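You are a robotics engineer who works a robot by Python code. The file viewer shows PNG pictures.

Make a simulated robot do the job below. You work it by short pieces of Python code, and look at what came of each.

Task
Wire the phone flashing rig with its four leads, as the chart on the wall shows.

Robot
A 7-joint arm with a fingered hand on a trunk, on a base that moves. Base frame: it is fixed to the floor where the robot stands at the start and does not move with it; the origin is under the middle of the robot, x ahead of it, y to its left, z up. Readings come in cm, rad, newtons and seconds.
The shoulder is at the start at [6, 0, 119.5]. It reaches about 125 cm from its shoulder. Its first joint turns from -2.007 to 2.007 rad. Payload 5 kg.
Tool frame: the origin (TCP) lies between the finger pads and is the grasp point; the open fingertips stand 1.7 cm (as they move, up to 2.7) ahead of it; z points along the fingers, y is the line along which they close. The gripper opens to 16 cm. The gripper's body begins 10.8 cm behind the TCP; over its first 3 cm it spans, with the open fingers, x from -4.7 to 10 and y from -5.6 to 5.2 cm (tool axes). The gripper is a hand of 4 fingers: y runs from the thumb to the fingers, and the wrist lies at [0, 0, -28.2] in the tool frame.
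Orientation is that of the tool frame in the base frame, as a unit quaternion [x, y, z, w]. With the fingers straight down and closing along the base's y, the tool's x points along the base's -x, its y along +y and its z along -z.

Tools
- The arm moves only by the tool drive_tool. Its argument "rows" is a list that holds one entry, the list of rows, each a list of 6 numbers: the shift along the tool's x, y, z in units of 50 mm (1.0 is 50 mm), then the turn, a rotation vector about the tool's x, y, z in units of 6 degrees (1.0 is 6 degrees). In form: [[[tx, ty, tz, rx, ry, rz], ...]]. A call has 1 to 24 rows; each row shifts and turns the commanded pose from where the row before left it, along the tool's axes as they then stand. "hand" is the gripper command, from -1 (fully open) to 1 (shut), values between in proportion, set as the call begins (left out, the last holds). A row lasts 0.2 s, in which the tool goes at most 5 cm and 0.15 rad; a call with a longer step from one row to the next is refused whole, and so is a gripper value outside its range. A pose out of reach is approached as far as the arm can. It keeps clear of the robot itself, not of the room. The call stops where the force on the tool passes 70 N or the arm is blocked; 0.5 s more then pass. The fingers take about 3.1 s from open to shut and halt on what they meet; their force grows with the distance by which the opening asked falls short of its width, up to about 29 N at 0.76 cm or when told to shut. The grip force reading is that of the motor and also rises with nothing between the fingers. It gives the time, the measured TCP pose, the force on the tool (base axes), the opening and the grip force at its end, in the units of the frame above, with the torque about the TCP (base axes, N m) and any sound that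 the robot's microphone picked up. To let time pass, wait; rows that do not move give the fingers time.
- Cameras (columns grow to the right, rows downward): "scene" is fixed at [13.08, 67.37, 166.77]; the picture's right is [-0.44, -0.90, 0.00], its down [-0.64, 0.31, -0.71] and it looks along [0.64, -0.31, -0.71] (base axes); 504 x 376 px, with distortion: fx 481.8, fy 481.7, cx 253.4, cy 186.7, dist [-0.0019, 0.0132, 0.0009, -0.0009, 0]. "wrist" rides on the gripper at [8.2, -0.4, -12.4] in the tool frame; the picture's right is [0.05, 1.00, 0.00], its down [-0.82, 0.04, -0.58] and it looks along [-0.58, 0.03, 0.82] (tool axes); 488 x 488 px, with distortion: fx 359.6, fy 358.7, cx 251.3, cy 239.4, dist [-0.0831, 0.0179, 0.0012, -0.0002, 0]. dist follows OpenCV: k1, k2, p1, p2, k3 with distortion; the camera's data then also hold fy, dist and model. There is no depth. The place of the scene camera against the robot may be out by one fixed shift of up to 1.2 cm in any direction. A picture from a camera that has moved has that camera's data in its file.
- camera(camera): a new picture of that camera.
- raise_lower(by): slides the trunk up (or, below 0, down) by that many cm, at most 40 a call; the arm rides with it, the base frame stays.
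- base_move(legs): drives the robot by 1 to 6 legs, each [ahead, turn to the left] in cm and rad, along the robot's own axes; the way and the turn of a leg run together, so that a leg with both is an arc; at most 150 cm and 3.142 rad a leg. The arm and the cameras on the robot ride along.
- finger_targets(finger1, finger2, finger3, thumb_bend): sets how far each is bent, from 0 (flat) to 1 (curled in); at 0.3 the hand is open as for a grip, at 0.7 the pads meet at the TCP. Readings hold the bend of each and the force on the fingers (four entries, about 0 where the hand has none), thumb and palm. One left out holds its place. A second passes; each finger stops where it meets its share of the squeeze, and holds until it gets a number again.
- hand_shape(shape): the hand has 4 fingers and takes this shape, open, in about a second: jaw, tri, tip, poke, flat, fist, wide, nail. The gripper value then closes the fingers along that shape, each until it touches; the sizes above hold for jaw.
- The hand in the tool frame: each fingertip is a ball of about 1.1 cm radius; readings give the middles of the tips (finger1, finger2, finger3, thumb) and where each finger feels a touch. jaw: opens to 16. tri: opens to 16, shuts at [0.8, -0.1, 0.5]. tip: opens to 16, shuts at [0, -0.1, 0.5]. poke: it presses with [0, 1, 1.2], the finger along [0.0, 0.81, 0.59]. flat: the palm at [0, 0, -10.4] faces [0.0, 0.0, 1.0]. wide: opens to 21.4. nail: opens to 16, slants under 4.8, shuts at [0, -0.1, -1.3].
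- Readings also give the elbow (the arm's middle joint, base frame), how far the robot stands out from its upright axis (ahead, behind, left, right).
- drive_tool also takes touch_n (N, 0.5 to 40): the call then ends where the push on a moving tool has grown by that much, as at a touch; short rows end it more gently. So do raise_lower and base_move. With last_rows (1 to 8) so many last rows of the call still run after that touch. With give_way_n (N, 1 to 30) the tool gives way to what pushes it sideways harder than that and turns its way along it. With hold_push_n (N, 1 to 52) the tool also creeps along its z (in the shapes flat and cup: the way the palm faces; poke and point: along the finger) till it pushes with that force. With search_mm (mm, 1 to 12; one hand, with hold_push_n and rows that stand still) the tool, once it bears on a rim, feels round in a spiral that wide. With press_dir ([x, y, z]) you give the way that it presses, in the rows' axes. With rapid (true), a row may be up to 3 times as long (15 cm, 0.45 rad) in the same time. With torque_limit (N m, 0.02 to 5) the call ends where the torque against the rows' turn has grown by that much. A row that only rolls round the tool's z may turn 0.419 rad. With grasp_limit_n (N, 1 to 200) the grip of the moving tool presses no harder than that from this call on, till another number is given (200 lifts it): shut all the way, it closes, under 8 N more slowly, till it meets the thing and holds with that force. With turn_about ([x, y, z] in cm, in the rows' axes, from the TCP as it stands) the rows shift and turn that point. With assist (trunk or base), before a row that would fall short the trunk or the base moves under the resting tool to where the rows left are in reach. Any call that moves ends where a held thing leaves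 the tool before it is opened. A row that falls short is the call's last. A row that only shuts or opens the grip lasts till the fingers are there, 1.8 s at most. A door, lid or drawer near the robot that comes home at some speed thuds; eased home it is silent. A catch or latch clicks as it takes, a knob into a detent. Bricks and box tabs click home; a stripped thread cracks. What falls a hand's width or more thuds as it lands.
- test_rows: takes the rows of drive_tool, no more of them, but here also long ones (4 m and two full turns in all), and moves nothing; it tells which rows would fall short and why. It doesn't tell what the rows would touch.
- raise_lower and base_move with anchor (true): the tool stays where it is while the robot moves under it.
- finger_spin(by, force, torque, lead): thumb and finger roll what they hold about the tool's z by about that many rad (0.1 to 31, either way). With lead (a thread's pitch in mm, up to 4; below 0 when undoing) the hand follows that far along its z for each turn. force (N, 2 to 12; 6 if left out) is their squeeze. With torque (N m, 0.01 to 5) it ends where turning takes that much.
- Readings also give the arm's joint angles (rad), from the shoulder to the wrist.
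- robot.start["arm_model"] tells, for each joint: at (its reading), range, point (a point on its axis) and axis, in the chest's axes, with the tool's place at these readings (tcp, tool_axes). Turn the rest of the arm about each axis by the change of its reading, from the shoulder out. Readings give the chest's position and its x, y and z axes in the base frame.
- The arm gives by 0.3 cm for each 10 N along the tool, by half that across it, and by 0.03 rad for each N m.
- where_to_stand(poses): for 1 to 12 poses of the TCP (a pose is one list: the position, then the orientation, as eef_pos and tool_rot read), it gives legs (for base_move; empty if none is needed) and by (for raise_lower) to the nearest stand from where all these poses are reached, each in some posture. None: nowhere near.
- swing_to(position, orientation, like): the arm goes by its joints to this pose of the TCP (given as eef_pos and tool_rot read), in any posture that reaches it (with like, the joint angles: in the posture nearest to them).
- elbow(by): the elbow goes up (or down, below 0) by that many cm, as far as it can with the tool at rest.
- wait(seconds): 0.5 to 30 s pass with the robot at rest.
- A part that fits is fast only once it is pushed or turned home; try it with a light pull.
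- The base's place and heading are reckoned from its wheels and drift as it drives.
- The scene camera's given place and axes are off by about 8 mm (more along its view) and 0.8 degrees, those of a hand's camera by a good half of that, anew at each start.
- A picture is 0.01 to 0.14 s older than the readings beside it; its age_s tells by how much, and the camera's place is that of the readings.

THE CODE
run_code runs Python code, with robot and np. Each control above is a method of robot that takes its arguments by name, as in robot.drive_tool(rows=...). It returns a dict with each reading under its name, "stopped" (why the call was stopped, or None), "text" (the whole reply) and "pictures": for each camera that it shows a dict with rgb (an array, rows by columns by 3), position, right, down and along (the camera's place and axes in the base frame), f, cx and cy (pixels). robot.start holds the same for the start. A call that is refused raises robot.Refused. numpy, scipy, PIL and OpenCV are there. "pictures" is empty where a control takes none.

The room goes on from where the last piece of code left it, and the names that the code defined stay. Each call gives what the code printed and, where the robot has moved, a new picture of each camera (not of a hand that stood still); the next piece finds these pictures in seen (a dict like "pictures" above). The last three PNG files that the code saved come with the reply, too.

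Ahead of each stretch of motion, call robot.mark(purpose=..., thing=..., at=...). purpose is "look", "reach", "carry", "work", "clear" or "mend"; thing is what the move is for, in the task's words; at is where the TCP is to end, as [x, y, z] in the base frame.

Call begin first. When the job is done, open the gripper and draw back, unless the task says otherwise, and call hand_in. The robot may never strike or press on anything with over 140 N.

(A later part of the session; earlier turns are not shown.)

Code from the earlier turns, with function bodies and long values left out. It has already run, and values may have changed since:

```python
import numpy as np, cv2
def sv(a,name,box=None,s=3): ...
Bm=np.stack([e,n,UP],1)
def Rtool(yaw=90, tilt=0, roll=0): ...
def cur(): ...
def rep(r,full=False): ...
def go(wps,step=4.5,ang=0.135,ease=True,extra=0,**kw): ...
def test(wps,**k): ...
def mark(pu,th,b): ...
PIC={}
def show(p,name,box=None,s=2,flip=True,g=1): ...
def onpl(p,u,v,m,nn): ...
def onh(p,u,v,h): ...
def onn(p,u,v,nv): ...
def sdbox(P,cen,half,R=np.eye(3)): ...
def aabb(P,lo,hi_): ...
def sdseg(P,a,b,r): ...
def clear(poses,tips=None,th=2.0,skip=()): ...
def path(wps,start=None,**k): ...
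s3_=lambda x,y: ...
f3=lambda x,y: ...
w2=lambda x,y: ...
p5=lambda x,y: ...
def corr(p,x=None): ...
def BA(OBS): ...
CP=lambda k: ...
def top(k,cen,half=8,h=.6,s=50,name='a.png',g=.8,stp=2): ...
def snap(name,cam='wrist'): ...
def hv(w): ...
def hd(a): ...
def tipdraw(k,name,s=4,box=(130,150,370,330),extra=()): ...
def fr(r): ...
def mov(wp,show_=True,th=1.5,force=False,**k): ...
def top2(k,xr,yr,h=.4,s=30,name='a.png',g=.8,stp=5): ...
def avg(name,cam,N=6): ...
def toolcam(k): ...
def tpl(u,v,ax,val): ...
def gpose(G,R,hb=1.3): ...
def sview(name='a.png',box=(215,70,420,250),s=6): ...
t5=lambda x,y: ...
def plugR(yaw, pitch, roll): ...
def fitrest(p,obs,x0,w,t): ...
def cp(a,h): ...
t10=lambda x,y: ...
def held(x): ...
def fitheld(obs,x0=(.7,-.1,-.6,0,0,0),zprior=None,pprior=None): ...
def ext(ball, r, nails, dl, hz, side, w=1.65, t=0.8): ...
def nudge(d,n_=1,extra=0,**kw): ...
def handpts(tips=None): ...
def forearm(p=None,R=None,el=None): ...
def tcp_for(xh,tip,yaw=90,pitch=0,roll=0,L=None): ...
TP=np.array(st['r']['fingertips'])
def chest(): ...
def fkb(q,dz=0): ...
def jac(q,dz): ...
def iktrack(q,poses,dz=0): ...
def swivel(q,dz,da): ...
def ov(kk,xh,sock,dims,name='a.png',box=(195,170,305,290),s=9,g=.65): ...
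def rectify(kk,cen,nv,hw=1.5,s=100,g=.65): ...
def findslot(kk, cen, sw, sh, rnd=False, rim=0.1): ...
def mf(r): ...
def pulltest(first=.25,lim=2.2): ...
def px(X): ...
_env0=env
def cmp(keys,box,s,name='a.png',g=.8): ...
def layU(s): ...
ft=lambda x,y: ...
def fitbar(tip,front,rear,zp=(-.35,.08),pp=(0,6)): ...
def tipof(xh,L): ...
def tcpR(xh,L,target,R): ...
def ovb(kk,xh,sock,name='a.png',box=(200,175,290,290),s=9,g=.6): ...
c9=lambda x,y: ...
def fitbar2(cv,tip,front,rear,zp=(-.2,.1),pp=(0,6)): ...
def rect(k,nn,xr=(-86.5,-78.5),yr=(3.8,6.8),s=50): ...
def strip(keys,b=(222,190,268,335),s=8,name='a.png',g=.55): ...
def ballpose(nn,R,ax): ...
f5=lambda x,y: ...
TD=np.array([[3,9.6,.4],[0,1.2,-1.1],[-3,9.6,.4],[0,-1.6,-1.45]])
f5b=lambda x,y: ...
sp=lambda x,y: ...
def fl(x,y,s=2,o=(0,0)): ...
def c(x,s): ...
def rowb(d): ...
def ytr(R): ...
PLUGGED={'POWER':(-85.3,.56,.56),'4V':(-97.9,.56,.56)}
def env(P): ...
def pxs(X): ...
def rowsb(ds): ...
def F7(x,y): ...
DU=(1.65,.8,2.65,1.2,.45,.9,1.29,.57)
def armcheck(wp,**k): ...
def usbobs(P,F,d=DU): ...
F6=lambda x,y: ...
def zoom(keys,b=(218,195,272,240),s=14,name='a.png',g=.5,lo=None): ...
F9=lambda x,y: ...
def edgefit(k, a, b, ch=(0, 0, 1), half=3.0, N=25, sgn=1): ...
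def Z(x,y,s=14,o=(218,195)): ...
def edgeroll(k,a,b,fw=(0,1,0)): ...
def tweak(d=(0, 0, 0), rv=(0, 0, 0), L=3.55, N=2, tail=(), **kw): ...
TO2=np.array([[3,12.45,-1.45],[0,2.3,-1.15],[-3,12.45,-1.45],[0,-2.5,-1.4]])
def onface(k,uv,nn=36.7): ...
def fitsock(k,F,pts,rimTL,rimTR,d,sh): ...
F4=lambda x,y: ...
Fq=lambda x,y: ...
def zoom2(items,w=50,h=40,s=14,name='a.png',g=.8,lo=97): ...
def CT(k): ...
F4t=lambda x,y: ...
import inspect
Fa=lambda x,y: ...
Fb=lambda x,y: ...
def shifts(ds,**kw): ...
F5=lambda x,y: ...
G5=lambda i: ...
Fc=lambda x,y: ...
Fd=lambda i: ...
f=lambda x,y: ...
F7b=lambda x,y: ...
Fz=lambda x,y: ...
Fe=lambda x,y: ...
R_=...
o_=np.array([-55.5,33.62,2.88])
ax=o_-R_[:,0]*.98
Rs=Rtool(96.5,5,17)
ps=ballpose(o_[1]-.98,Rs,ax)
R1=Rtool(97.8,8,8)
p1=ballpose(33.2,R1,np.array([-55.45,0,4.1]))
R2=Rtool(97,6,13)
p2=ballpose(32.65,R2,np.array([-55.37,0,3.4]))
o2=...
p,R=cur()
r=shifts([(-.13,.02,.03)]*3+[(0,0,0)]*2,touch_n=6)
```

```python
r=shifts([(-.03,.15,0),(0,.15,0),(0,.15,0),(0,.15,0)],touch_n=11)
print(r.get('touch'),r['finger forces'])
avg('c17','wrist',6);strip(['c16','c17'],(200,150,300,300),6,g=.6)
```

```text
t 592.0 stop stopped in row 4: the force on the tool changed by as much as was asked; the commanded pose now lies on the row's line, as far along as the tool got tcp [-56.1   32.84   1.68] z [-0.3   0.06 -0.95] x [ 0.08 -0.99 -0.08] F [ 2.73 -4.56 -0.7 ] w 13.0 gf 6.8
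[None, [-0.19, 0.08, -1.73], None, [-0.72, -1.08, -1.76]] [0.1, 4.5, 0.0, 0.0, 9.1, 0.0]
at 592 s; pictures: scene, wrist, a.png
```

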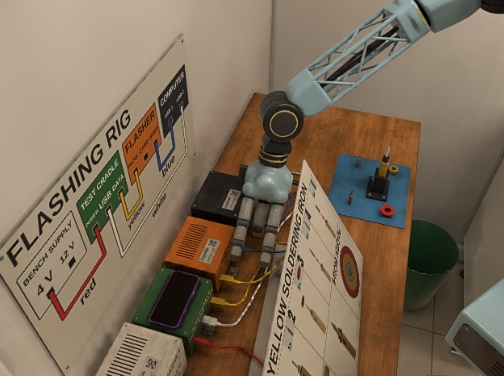

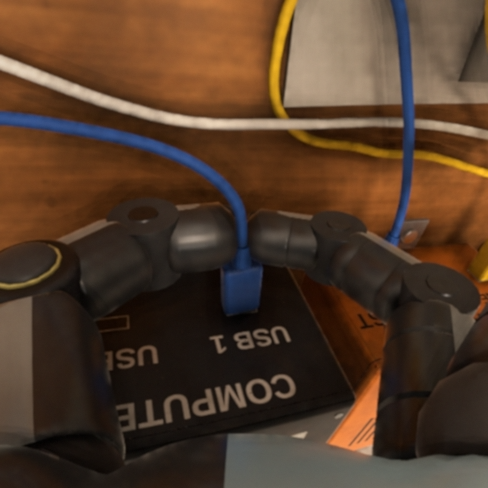

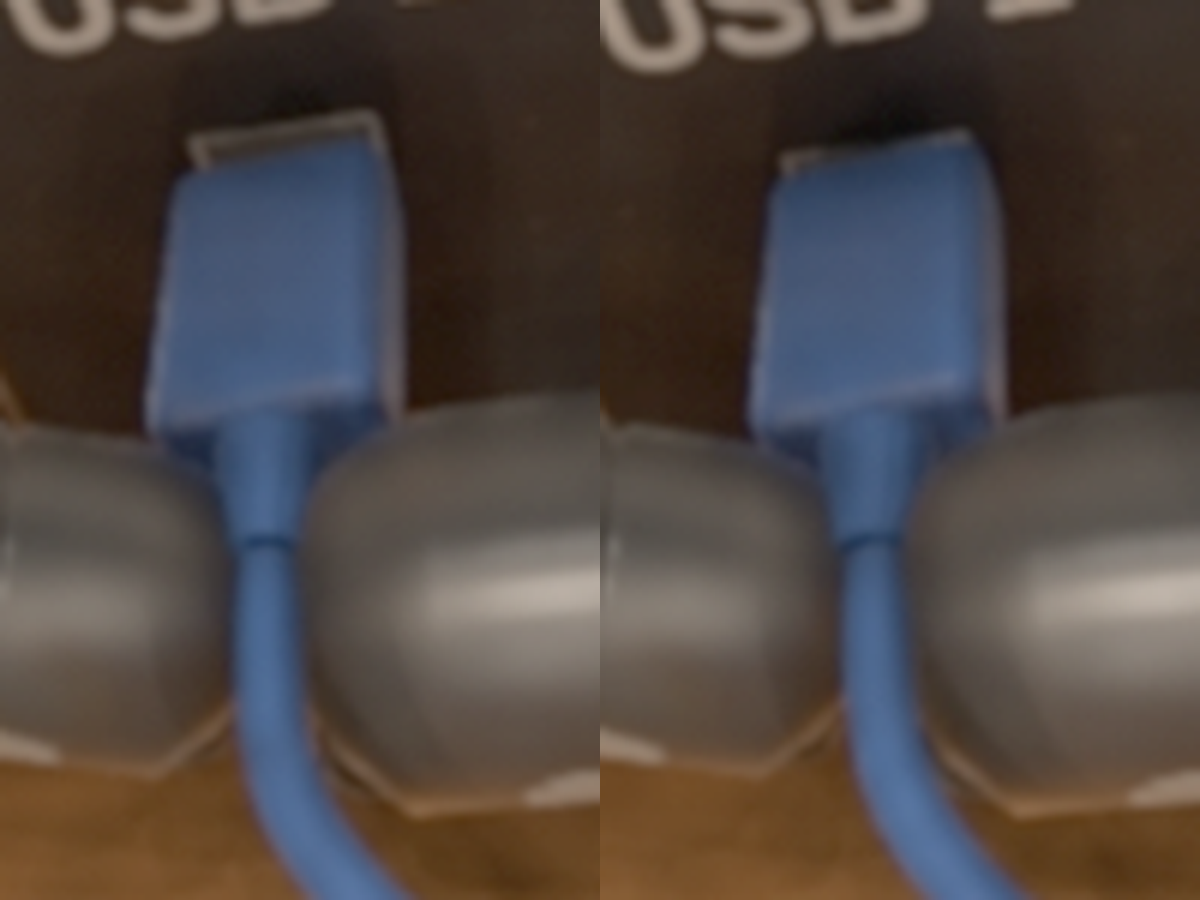

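```python
G6=lambda i:(lambda x,y:(487-(200+(x-600*i)/6-.5),487-(150+y/6-.5)))
fitsock('c17',G6(1),dict(fTL=(772,180),fTR=(975,138),rTL=(750,425),rTR=(978,388)),(780,153),(972,129),DU,.57)
fitsock('c16',G6(0),dict(fTL=(175,178),fTR=(375,135),rTL=(146,422),rTR=(378,382)),(187,135),(380,110),DU,.57)
zoom(['c16','c17'],b=(222,162,274,192),s=18,g=.6,lo=90)
```

```text
slot [-55.84  36.7    3.09] yaw,pitch,gap [96.62 -0.52  0.18 -0.   -0.01] rear [-55.51  33.89   3.11] rms 0.917382262129738
slot [-55.97  36.7    3.02] yaw,pitch,gap [95.94 -1.26  0.4  -0.02 -0.  ] rear [-55.67  33.67   3.08] rms 0.8628381101366216
at 592 s; pictures: a.png
```

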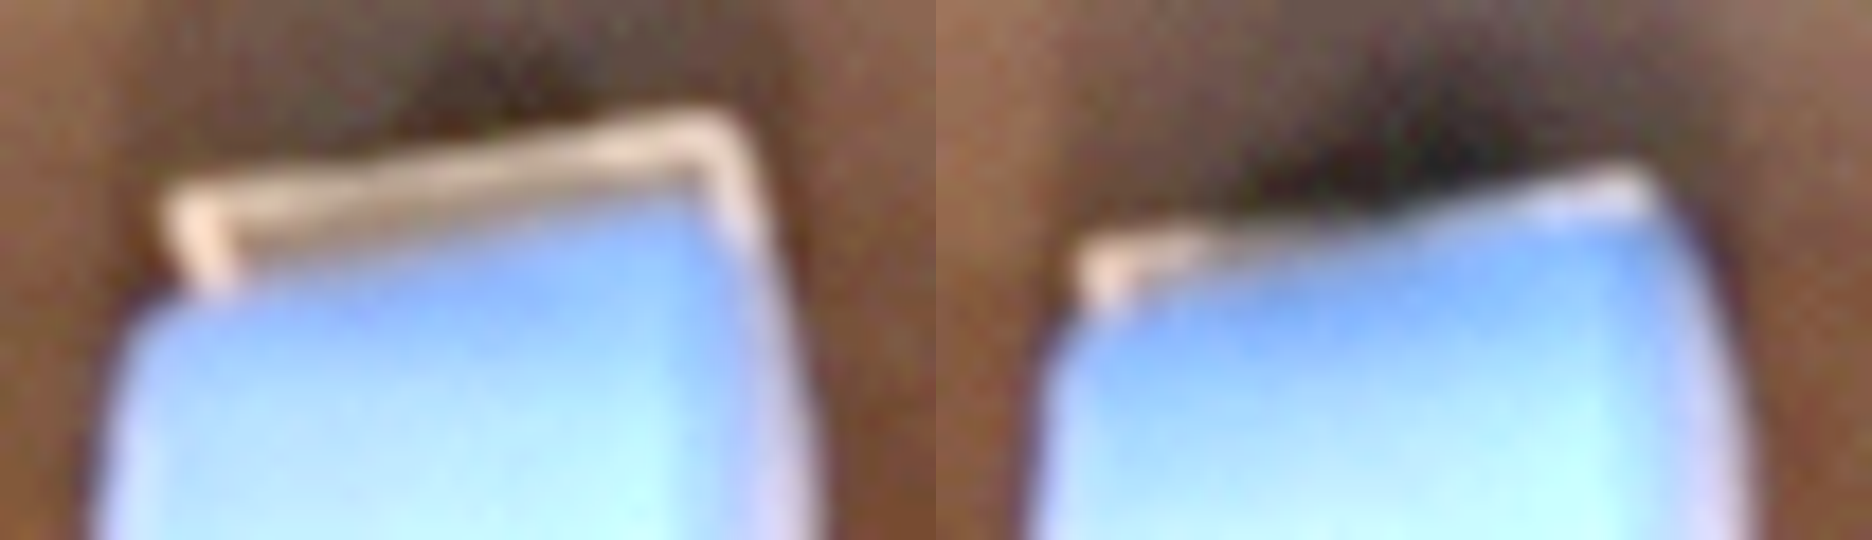

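```python
p,R=cur();xh=np.array([-1.1,0,-1.3,0,-5,-17.])
r=tweak((-.1,0,0),(0,0,-3),L=3.1,N=3,tail=[(0,0,0)]*2,touch_n=7);print(r.get('touch'),r['finger forces'])
avg('c18','wrist',6)
if not r.get('heard') and not r['stopped']:
    r=shifts([(0,.14,0)]*3,touch_n=11);print(r.get('touch'),r['finger forces'])
avg('c19','wrist',6);strip(['c17','c18','c19'],(200,150,300,300),6,g=.6)
```

```text
t 593.2 stop None tcp [-56.58  32.76   1.79] z [-0.3   0.07 -0.95] x [ 0.04 -1.   -0.08] F [ 3.41 -3.39  0.3 ] w 13.01 gf 6.7
[None, [-0.17, -0.01, -1.68], None, [-0.8, -1.1, -1.72]] [0.1, 3.4, 0.0, 0.1, 10.4, 0.0]
t 594.1 stop None tcp [-56.44  32.93   1.67] z [-0.3   0.07 -0.95] x [ 0.03 -1.   -0.08] F [ 3.09 -9.95  1.2 ] w 13.01 gf 8.7
heard snap
[None, [-0.36, 0.09, -1.67], None, [-0.8, -1.03, -1.72]] [0.1, 4.4, 0.0, 0.1, 12.7, 0.0]
at 594 s; pictures: scene, wrist, a.png
```

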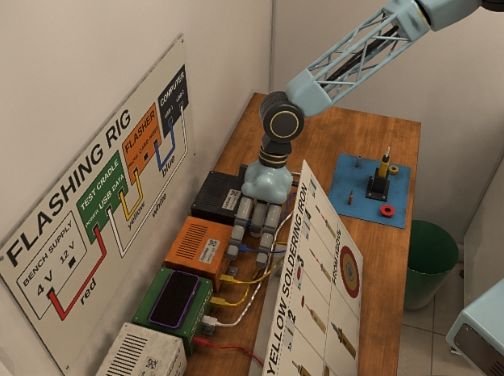

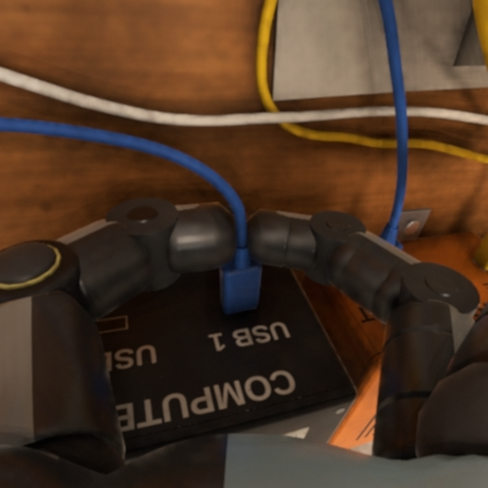

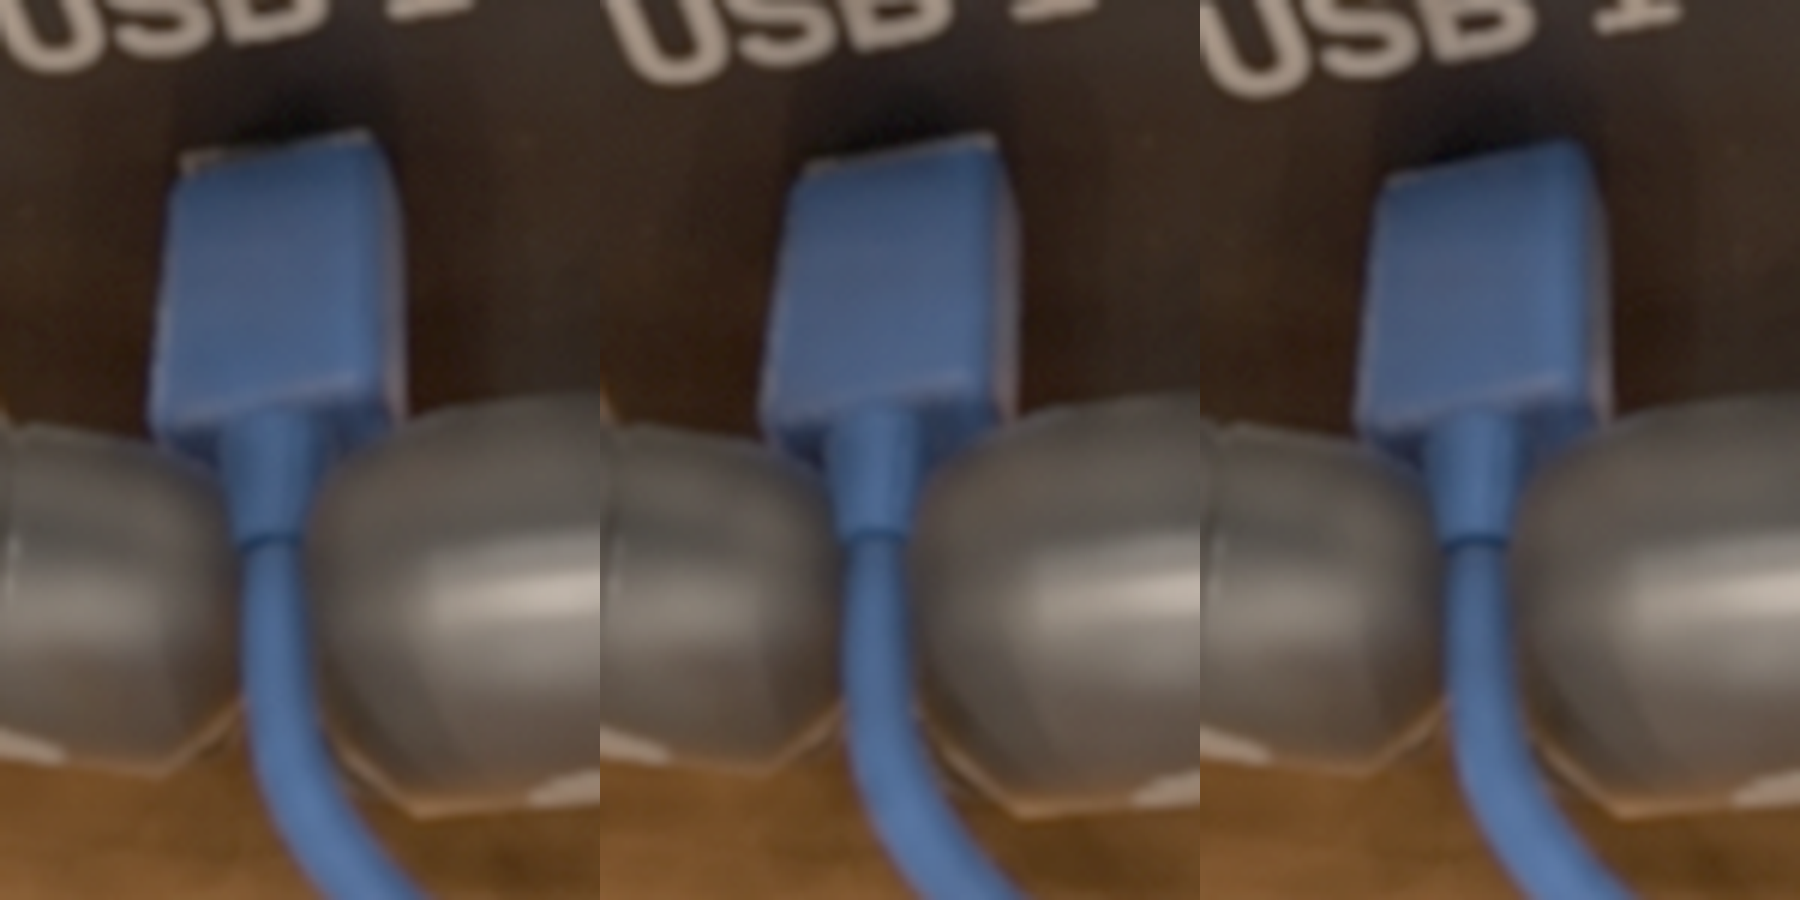

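```python
PLUGGED['USB1']=(-55.88,.83,.4)
mark('work','light pull on the blue plug in USB 1',cur()[0]+[0,-.5,0])
r=shifts([(.02,-.24,0),(.02,-.24,0),(0,0,0),(0,0,0)]);print(mf(r))
for _ in range(3):
    if mf(r)[1]>1.5: break
    r=nudge([0,-.11,0],1,extra=2);print(mf(r))
avg('c20','wrist',8);strip(['c19','c20'],(200,150,300,300),6,g=.6)
avg('s_c20','scene',6);sv(PIC['s_c20']['rgb'],'b.png',(210,125,400,300),6)
```

```text
t 594.9 stop None tcp [-56.45  32.88   1.76] z [-0.3   0.07 -0.95] x [ 0.04 -1.   -0.08] F [2.2  0.13 0.4 ] w 13.01 gf 5.6
[1.62 0.78 0.15]
t 595.6 stop None tcp [-56.43  32.88   1.75] z [-0.3   0.07 -0.95] x [ 0.04 -1.   -0.08] F [ 0.97  1.31 -0.3 ] w 13.01 gf 5.3
[ 1.    1.48 -0.05]
t 596.3 stop None tcp [-56.47  32.89   1.88] z [-0.3   0.06 -0.95] x [ 0.04 -1.   -0.08] F [ 0.87  4.21 -0.8 ] w 13.02 gf 4.7
[0.76 5.09 0.05]
at 596 s; pictures: scene, wrist, a.png, b.png
```

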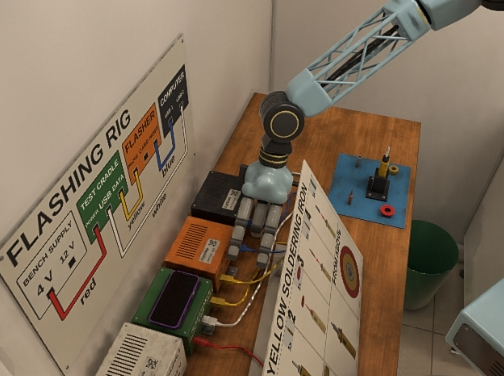

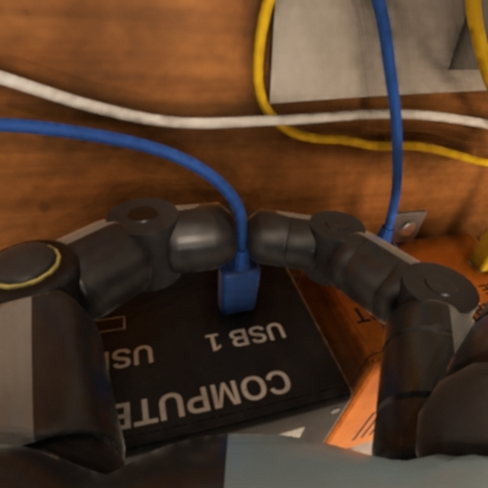

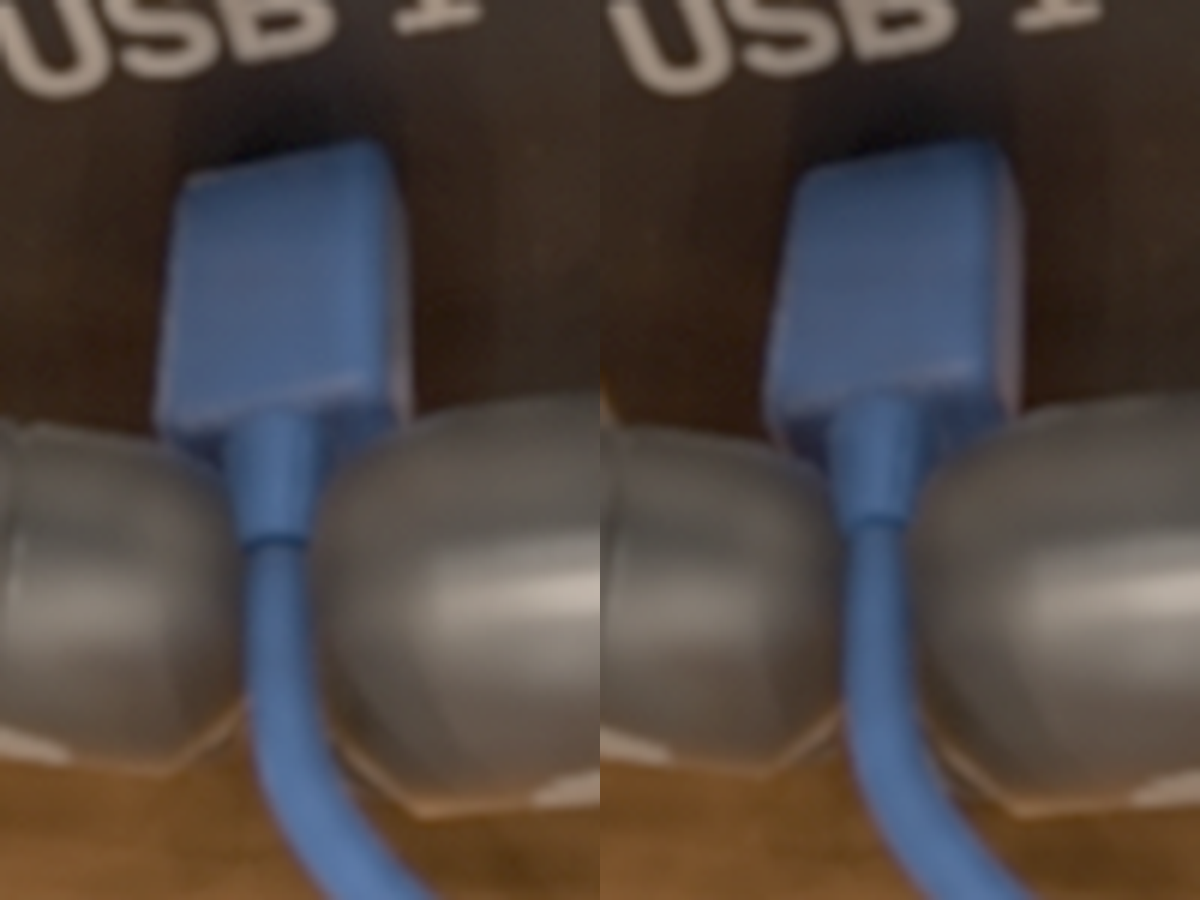

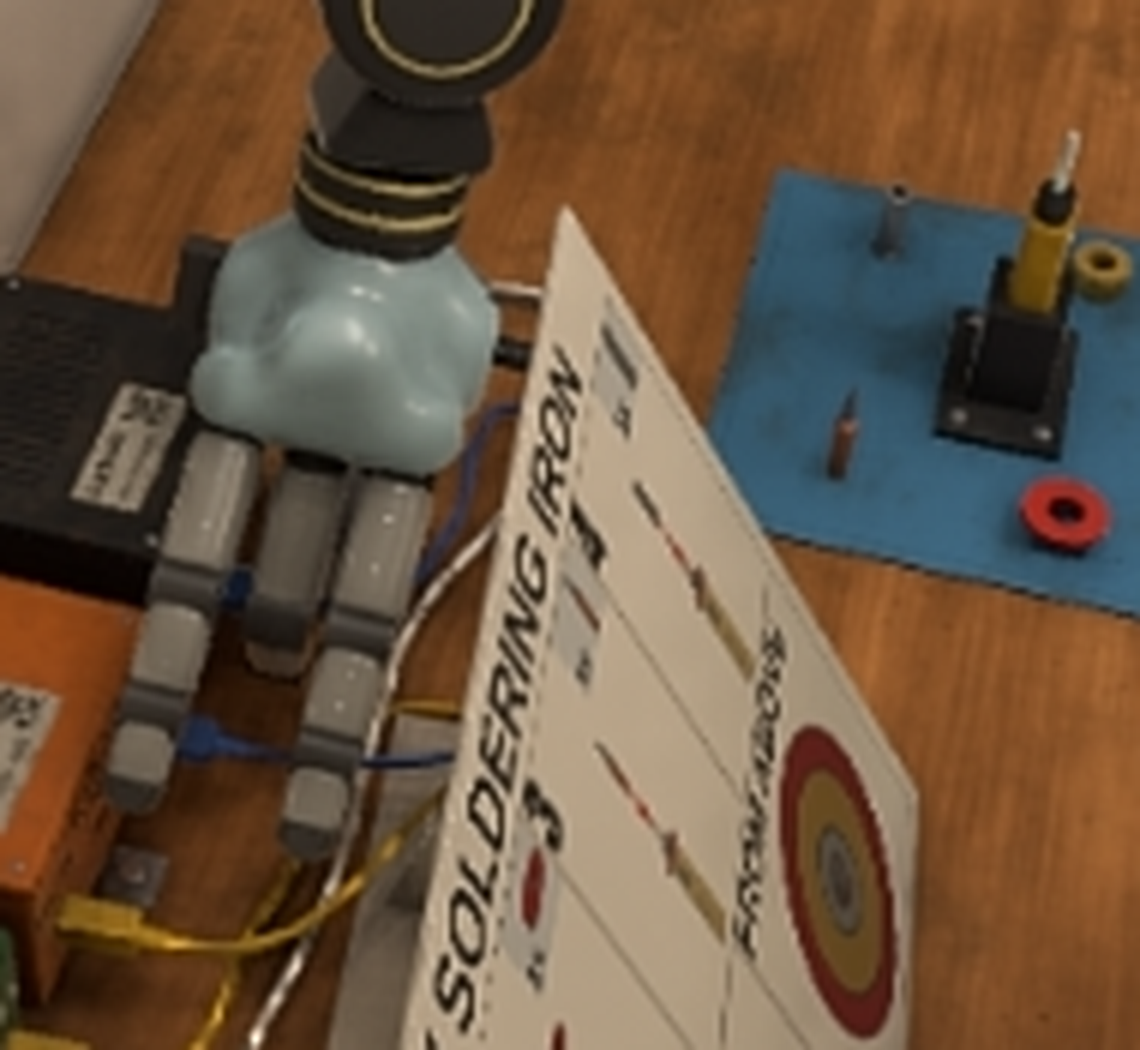

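```python
p,R=cur();zb=(Bm.T@R)[:,2]
G=np.array([-33.9,32.7]);Rg=Rtool(97,8,10);pg=gpose(G,Rg,1.45)
wp=[(p-2.*zb+[0,.1,0],R),(p-4.5*zb+[.5,.1,.3],Rtool(95,3,15)),(np.array([-46,32.9,8.]),Rtool(97,3,11)),(pg+[-2,0,5.5],Rtool(97,7,10)),(pg+[0,0,2.6],Rg)]
cl=clear(path(wp,step=3.),tips=TO2);print(cl,pg,clear([(pg,Rg)],tips=TO2),armcheck(wp)[0])
mark('clear','blue lead',wp[1][0])
r=shifts([(.02,.16,0),(0,0,0),(0,0,0),(0,0,0)],hand=hv(2.5));print(r['fingertips'],r['finger forces'])
if 1.9<r['grip_width']<3.2 and all(v[0]>.2 for v in cl.values()):
    r=go(wp[:2],step=1.8,ang=.08,touch_n=5)
    avg('c21','wrist',4)
    if not r['stopped']:
        mark('reach','white lead, other end',wp[-1][0])
        r=go(wp[2:],step=3.5)
        avg('d1','wrist',6)
        show(PIC['c21'],'b.png',s=2,g=.7);top('d1',G,half=5,h=.8,s=90,stp=1)
```

```text
{'flasher': (0.6, 'f3', 0), 'table': (1.23, 'th', 0), 'pHOST': (1.53, 'f2', 0), 'pUSB1': (0.55, 'th', 0), 'computer': (1.46, 'f3', 29)} [-34.29  32.83   0.21] {'computer': (1.47, 'f3', 0), 'table': (-0.08, 'th', 0)} [5.2, 6.5, 9.3, 11.9, 14.3, 16.8, 19.2, 21.1, 21.5]
t 597.4 stop None tcp [-56.46  32.88   1.86] z [-0.3   0.07 -0.95] x [ 0.04 -1.   -0.08] F [ 0.44  0.41 -0.1 ] w 2.5 gf 0.1
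[[2.99, 12.5, -1.48], [-0.01, 2.35, -1.25], [-3.09, 12.49, -1.53], [0.02, -2.65, -1.37]] [0.1, 0.0, 0.1, 0.1, 0.1, 0.0]
t 599.9 stop None tcp [-54.73  32.67   6.32] z [-0.26  0.03 -0.97] x [ 0.07 -1.   -0.05] F [-0.13  0.29 -0.9 ] w 2.55 gf 0.1
t 602.3 stop None tcp [-34.24  32.93   2.61] z [-0.19  0.12 -0.97] x [ 0.1  -0.99 -0.14] F [ 0.16  0.56 -0.1 ] w 2.55 gf 0.1
at 602 s; pictures: scene, wrist, b.png, a.png
```

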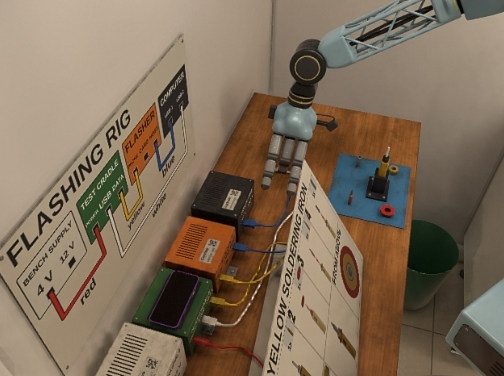

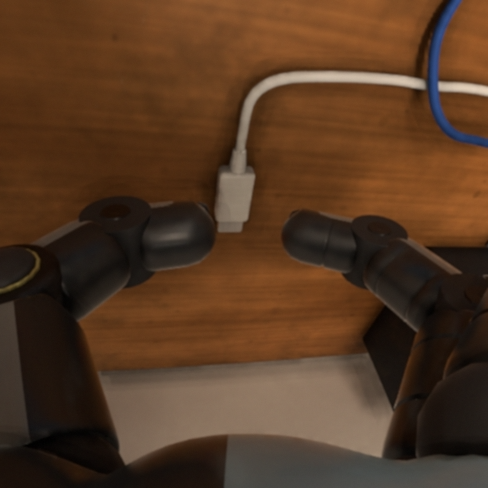

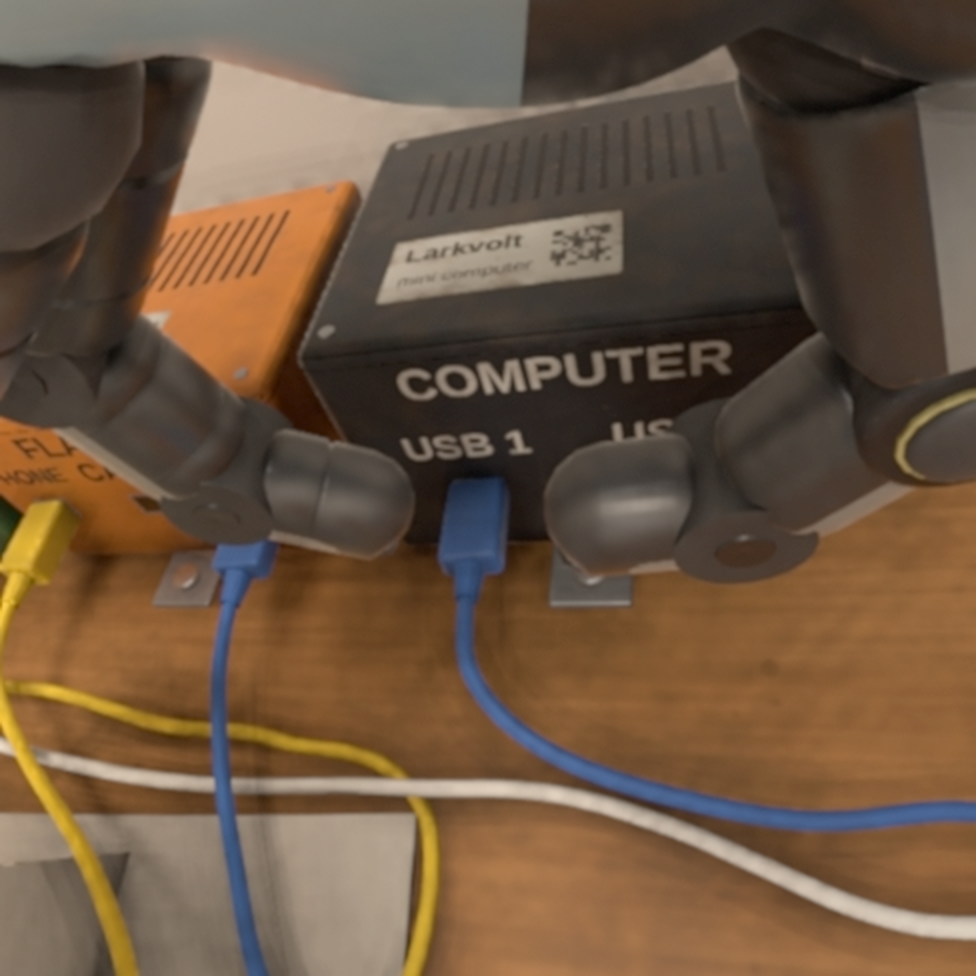

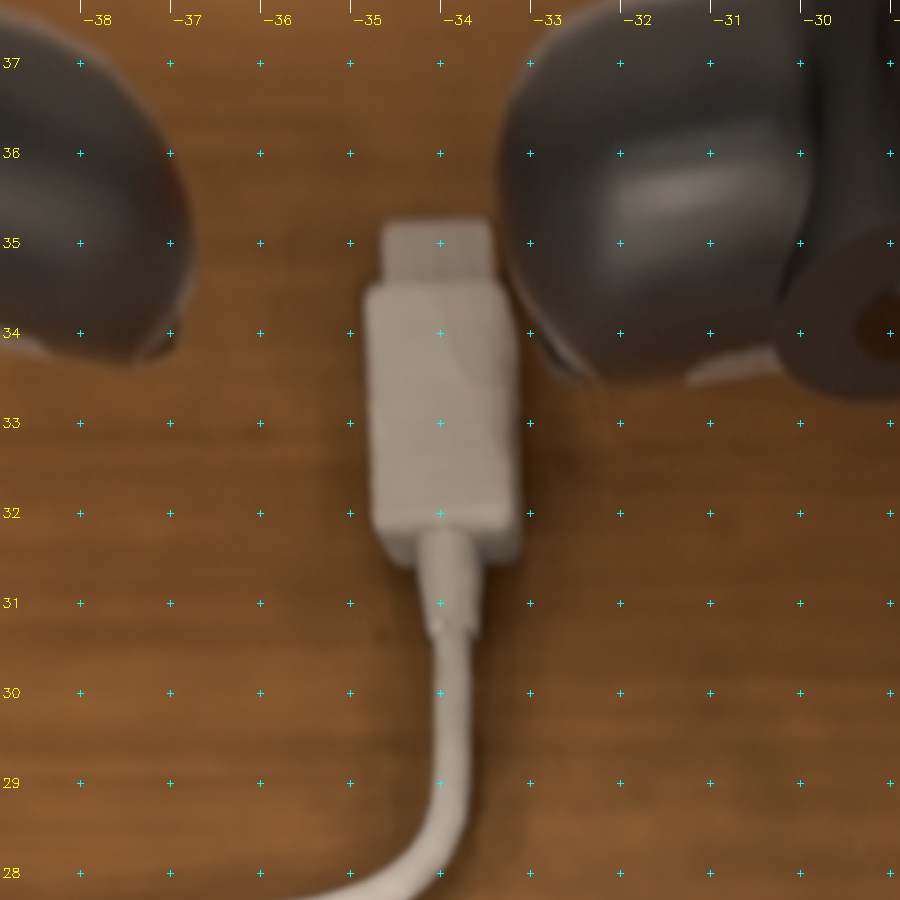

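```python
G=np.array([-34.0,32.5]);Rg=Rtool(94,8,10.5);pg=gpose(G,Rg,1.45)+[.12,0,0]
print(clear([(pg,Rg)],tips=TO2),clear([(pg,Rg)],tips=TD))
mark('reach','white lead, other end',pg)
r=go([(pg+[0,0,.9],Rg)],step=1.2)
r=nudge([0,0,-1.3],5,touch_n=3);print(r.get('touch'))
avg('d2','wrist',4)
strip(['c2','d2'],(190,170,300,335),6,g=.65)
```

```text
{'computer': (1.02, 'f3', 0), 'table': (-0.1, 'th', 0)} {'table': (0.06, 'f1', 0)}
t 603.1 stop None tcp [-34.36  32.44   1.29] z [-0.19  0.12 -0.97] x [ 0.04 -0.99 -0.13] F [ 0.19 -0.5  -0.2 ] w 2.55 gf 0.0
t 604.6 stop stopped in row 5: the force on the tool changed by as much as was asked; the commanded pose now lies on the row's line, as far along as the tool got tcp [-34.26  32.47   0.36] z [-0.18  0.12 -0.98] x [ 0.04 -0.99 -0.13] F [-0.35  0.08  2.  ] w 2.57 gf 0.1
[None, None, None, [0.61, -2.72, -0.22]]
at 605 s; pictures: scene, wrist, a.png
```

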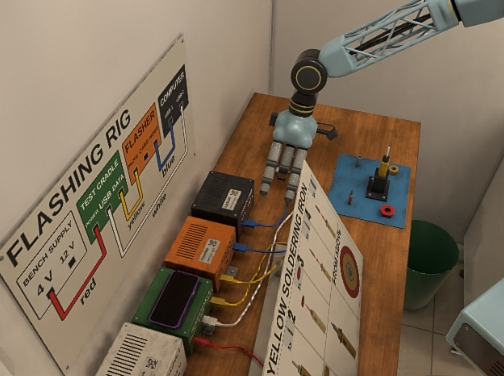

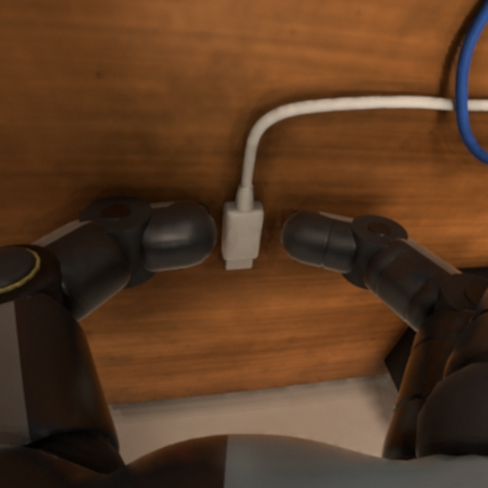

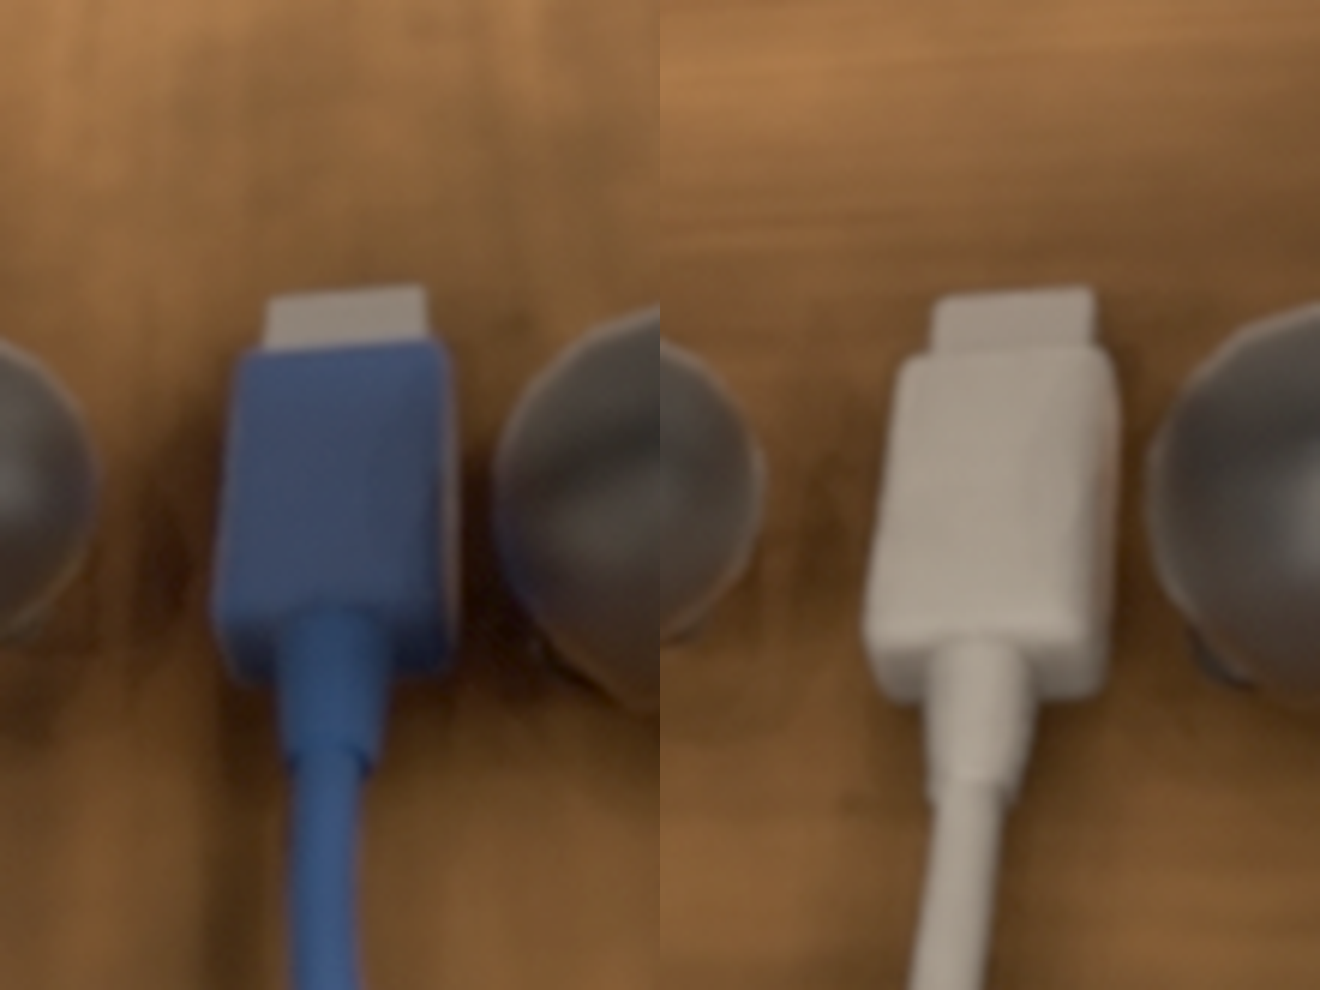

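```python
r=shifts([(0,-.12,-.1),(0,0,-.1),(0,0,0),(0,0,0)],hand=1,grasp_limit_n=8);print(r.get('touch'),r['fingertips'],r['finger forces'])
avg('d3','wrist',3)
if r['finger forces'][1]>1.5:
    mark('carry','white lead to COMPUTER USB 2',np.array([-50.2,33.,3.4]))
    r=shifts([(0,0,0),(0,0,0),(0,0,0),(-.05,0,.4),(-.15,0,.8),(-.3,0,1.)],hand=1,grasp_limit_n=12);print(r.get('touch'),r['fingertips'],r['finger forces'])
    r=robot.finger_targets(finger1=0,finger3=0);rep(r);print(r.get('touch'),r['fingertips'],r['finger forces'])
avg('d4','wrist',6);strip(['d3','d4'],(190,170,300,335),6,g=.65)
```

```text
t 605.9 stop None tcp [-34.37  32.4    0.35] z [-0.18  0.12 -0.98] x [ 0.04 -0.99 -0.13] F [ 0.27 -0.43  3.  ] w 1.01 gf 4.4
[None, [0.02, 0.55, -0.65], None, [-0.15, -1.17, -0.49]] [[3.03, 12.42, -1.4], [-0.04, 1.38, -1.22], [-2.97, 12.17, -1.34], [-0.09, -2.04, -1.39]] [0.0, 3.5, 0.0, 0.1, 2.9, 0.0]
t 607.6 stop None tcp [-34.8   32.49   2.44] z [-0.18  0.12 -0.98] x [ 0.04 -0.99 -0.13] F [ 0.9  -0.53 -0.4 ] w 0.68 gf 11.4
[None, [0.05, 0.52, -0.37], None, [0.0, -1.05, -0.21]] [[2.99, 10.61, -0.1], [0.01, 1.2, -1.24], [-3.05, 10.51, -0.06], [-0.04, -1.9, -1.44]] [0.0, 8.2, 0.0, 0.0, 8.2, 0.0]
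t 608.7 stop None tcp [-34.79  32.5    2.41] z [-0.19  0.12 -0.97] x [ 0.04 -0.99 -0.13] F [ 0.56 -0.16 -0.3 ] w 12.35 gf 10.6
[None, [0.13, 0.46, -0.27], None, [-0.05, -1.14, -0.24]] [[3.0, 11.62, -0.85], [0.01, 1.2, -1.24], [-2.96, 11.45, -0.81], [0.02, -1.88, -1.38]] [0.1, 10.4, 0.0, 0.1, 10.6, 0.0]
at 609 s; pictures: scene, wrist, a.png
```

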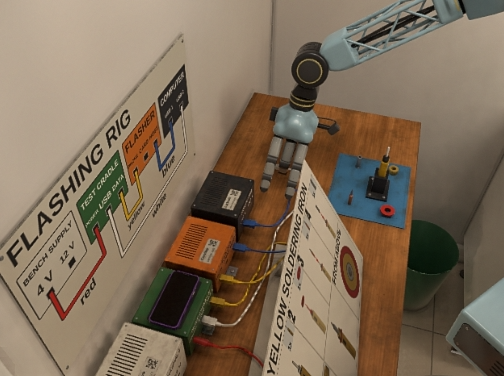

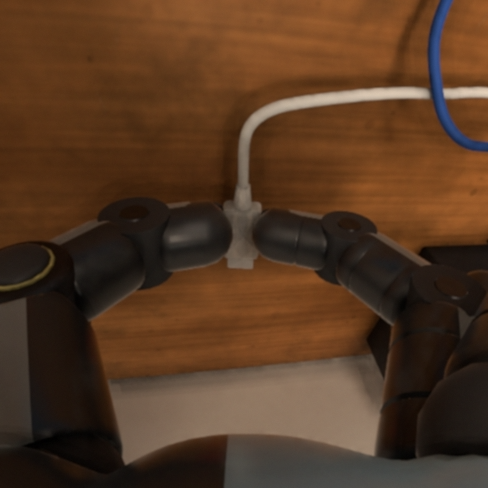

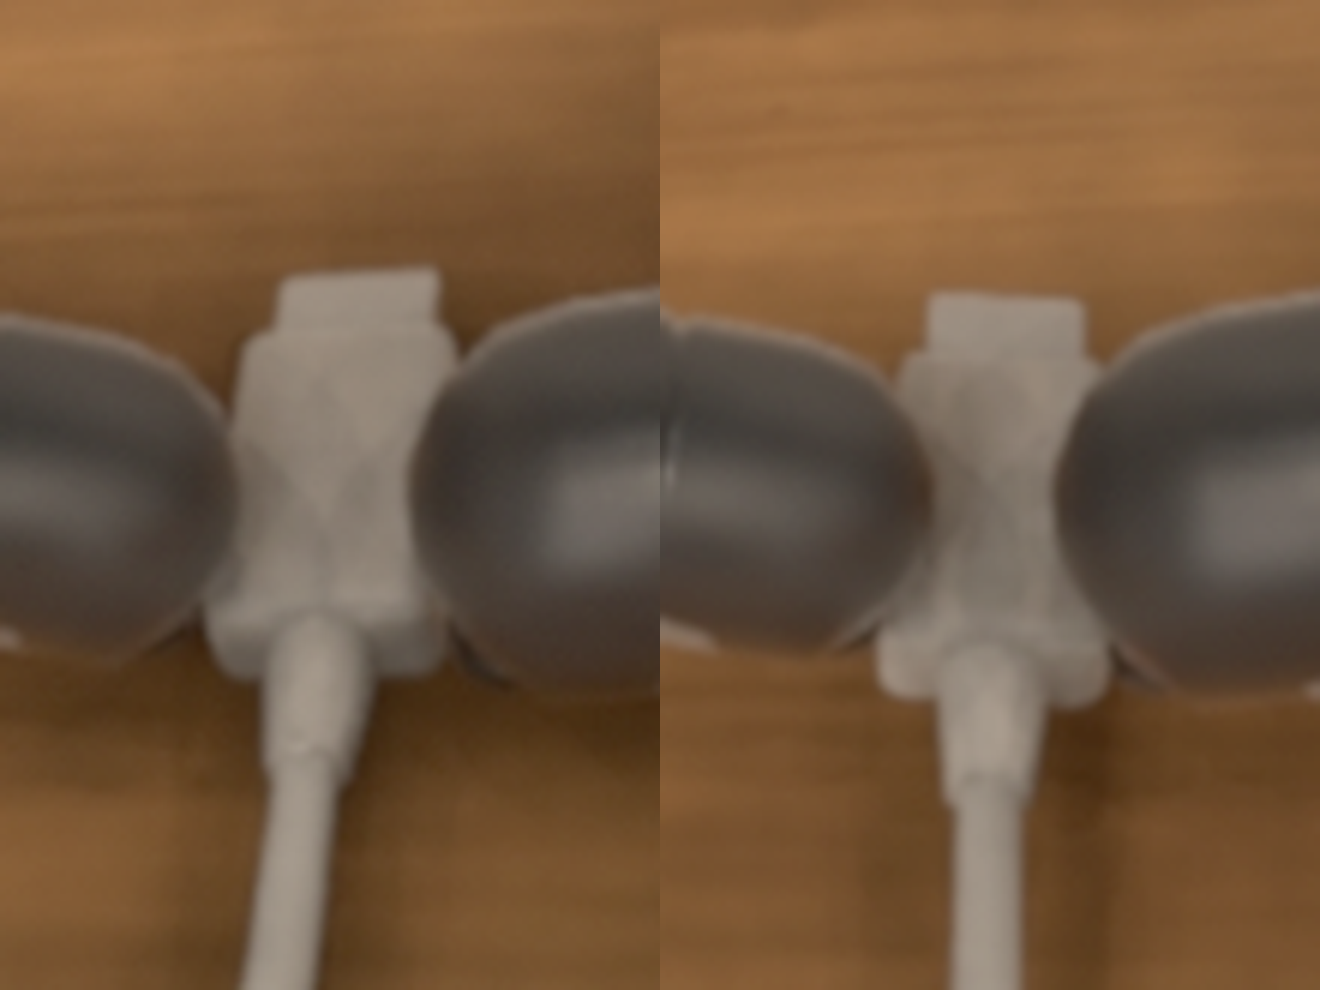

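```python
Pb=dict(tTL=(929,292),tTR=(1084,299),fTL=(902,351),fTR=(1106,360),rTL=(876,622),rTR=(1112,628),rBL=(880,698),rBR=(1106,708))
xh=fitheld(usbobs(Pb,F6,DU),(.5,-.3,.2,0,-8,1),zprior=(.2,.1));print(tipof(xh,3.55))
X2=np.array([-50.2,36.7,3.07])
for ro in(0,-3,-6):
    pt,Rt=tcp_for(xh,X2+[0,.45,0],97,0,ro,3.55);print(ro,ytr(Rt),clear([(pt,Rt)],tips=TP,th=1.))
xd=np.array([.5,.1,.2,-3,-3.5,-43.]);pt,Rt=tcp_for(xd,X2+[0,.9,0],90,0,0,3.55);print('diagonal',ytr(Rt),clear([(pt,Rt)],tips=TP,th=1.5))
# the computer's top east edge from earlier wrist pictures
for k,uvs in(('c5',[(275,155),(243,278)]),('b7',[(117,308),(121,440)])):
    print(k,[onh(k,uv,8.4) if True else 0 for uv in uvs] if False else '')
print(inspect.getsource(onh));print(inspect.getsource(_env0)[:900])
top('b7',(-48,40),half=6,h=8.4,s=70,name='a.png',stp=1);top('c5',(-48,40),half=6,h=8.4,s=70,name='b.png',stp=1)
```

```text
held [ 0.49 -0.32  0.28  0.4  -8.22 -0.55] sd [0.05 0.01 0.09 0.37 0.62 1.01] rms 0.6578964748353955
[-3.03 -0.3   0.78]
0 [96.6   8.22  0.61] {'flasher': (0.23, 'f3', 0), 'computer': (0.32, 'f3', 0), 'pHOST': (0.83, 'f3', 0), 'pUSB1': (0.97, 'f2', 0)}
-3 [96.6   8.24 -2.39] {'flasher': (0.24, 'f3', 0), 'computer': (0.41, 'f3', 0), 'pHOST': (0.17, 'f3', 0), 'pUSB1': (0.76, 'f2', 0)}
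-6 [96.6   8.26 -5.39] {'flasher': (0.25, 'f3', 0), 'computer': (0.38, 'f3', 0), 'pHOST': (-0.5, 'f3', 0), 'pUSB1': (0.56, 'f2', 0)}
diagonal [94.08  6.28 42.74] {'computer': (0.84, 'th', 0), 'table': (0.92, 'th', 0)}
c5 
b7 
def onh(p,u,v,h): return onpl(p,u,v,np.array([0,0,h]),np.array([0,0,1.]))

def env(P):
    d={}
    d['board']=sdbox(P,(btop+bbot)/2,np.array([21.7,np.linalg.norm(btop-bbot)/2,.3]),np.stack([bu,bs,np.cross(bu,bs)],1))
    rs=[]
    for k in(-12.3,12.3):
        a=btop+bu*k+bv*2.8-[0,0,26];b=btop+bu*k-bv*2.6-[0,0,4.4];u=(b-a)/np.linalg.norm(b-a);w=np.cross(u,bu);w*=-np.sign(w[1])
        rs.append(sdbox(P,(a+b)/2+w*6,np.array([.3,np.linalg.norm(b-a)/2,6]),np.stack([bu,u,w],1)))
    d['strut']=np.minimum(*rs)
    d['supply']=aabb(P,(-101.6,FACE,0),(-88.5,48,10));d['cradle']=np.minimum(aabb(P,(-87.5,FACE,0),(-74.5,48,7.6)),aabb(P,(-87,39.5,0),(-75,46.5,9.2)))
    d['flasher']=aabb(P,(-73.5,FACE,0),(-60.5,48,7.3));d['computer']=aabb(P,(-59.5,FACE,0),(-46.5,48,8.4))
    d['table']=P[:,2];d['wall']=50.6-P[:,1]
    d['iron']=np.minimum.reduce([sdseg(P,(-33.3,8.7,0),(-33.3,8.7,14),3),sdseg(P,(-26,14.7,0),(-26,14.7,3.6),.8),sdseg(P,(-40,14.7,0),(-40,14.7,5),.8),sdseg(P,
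at 609 s; pictures: a.png, b.png
```

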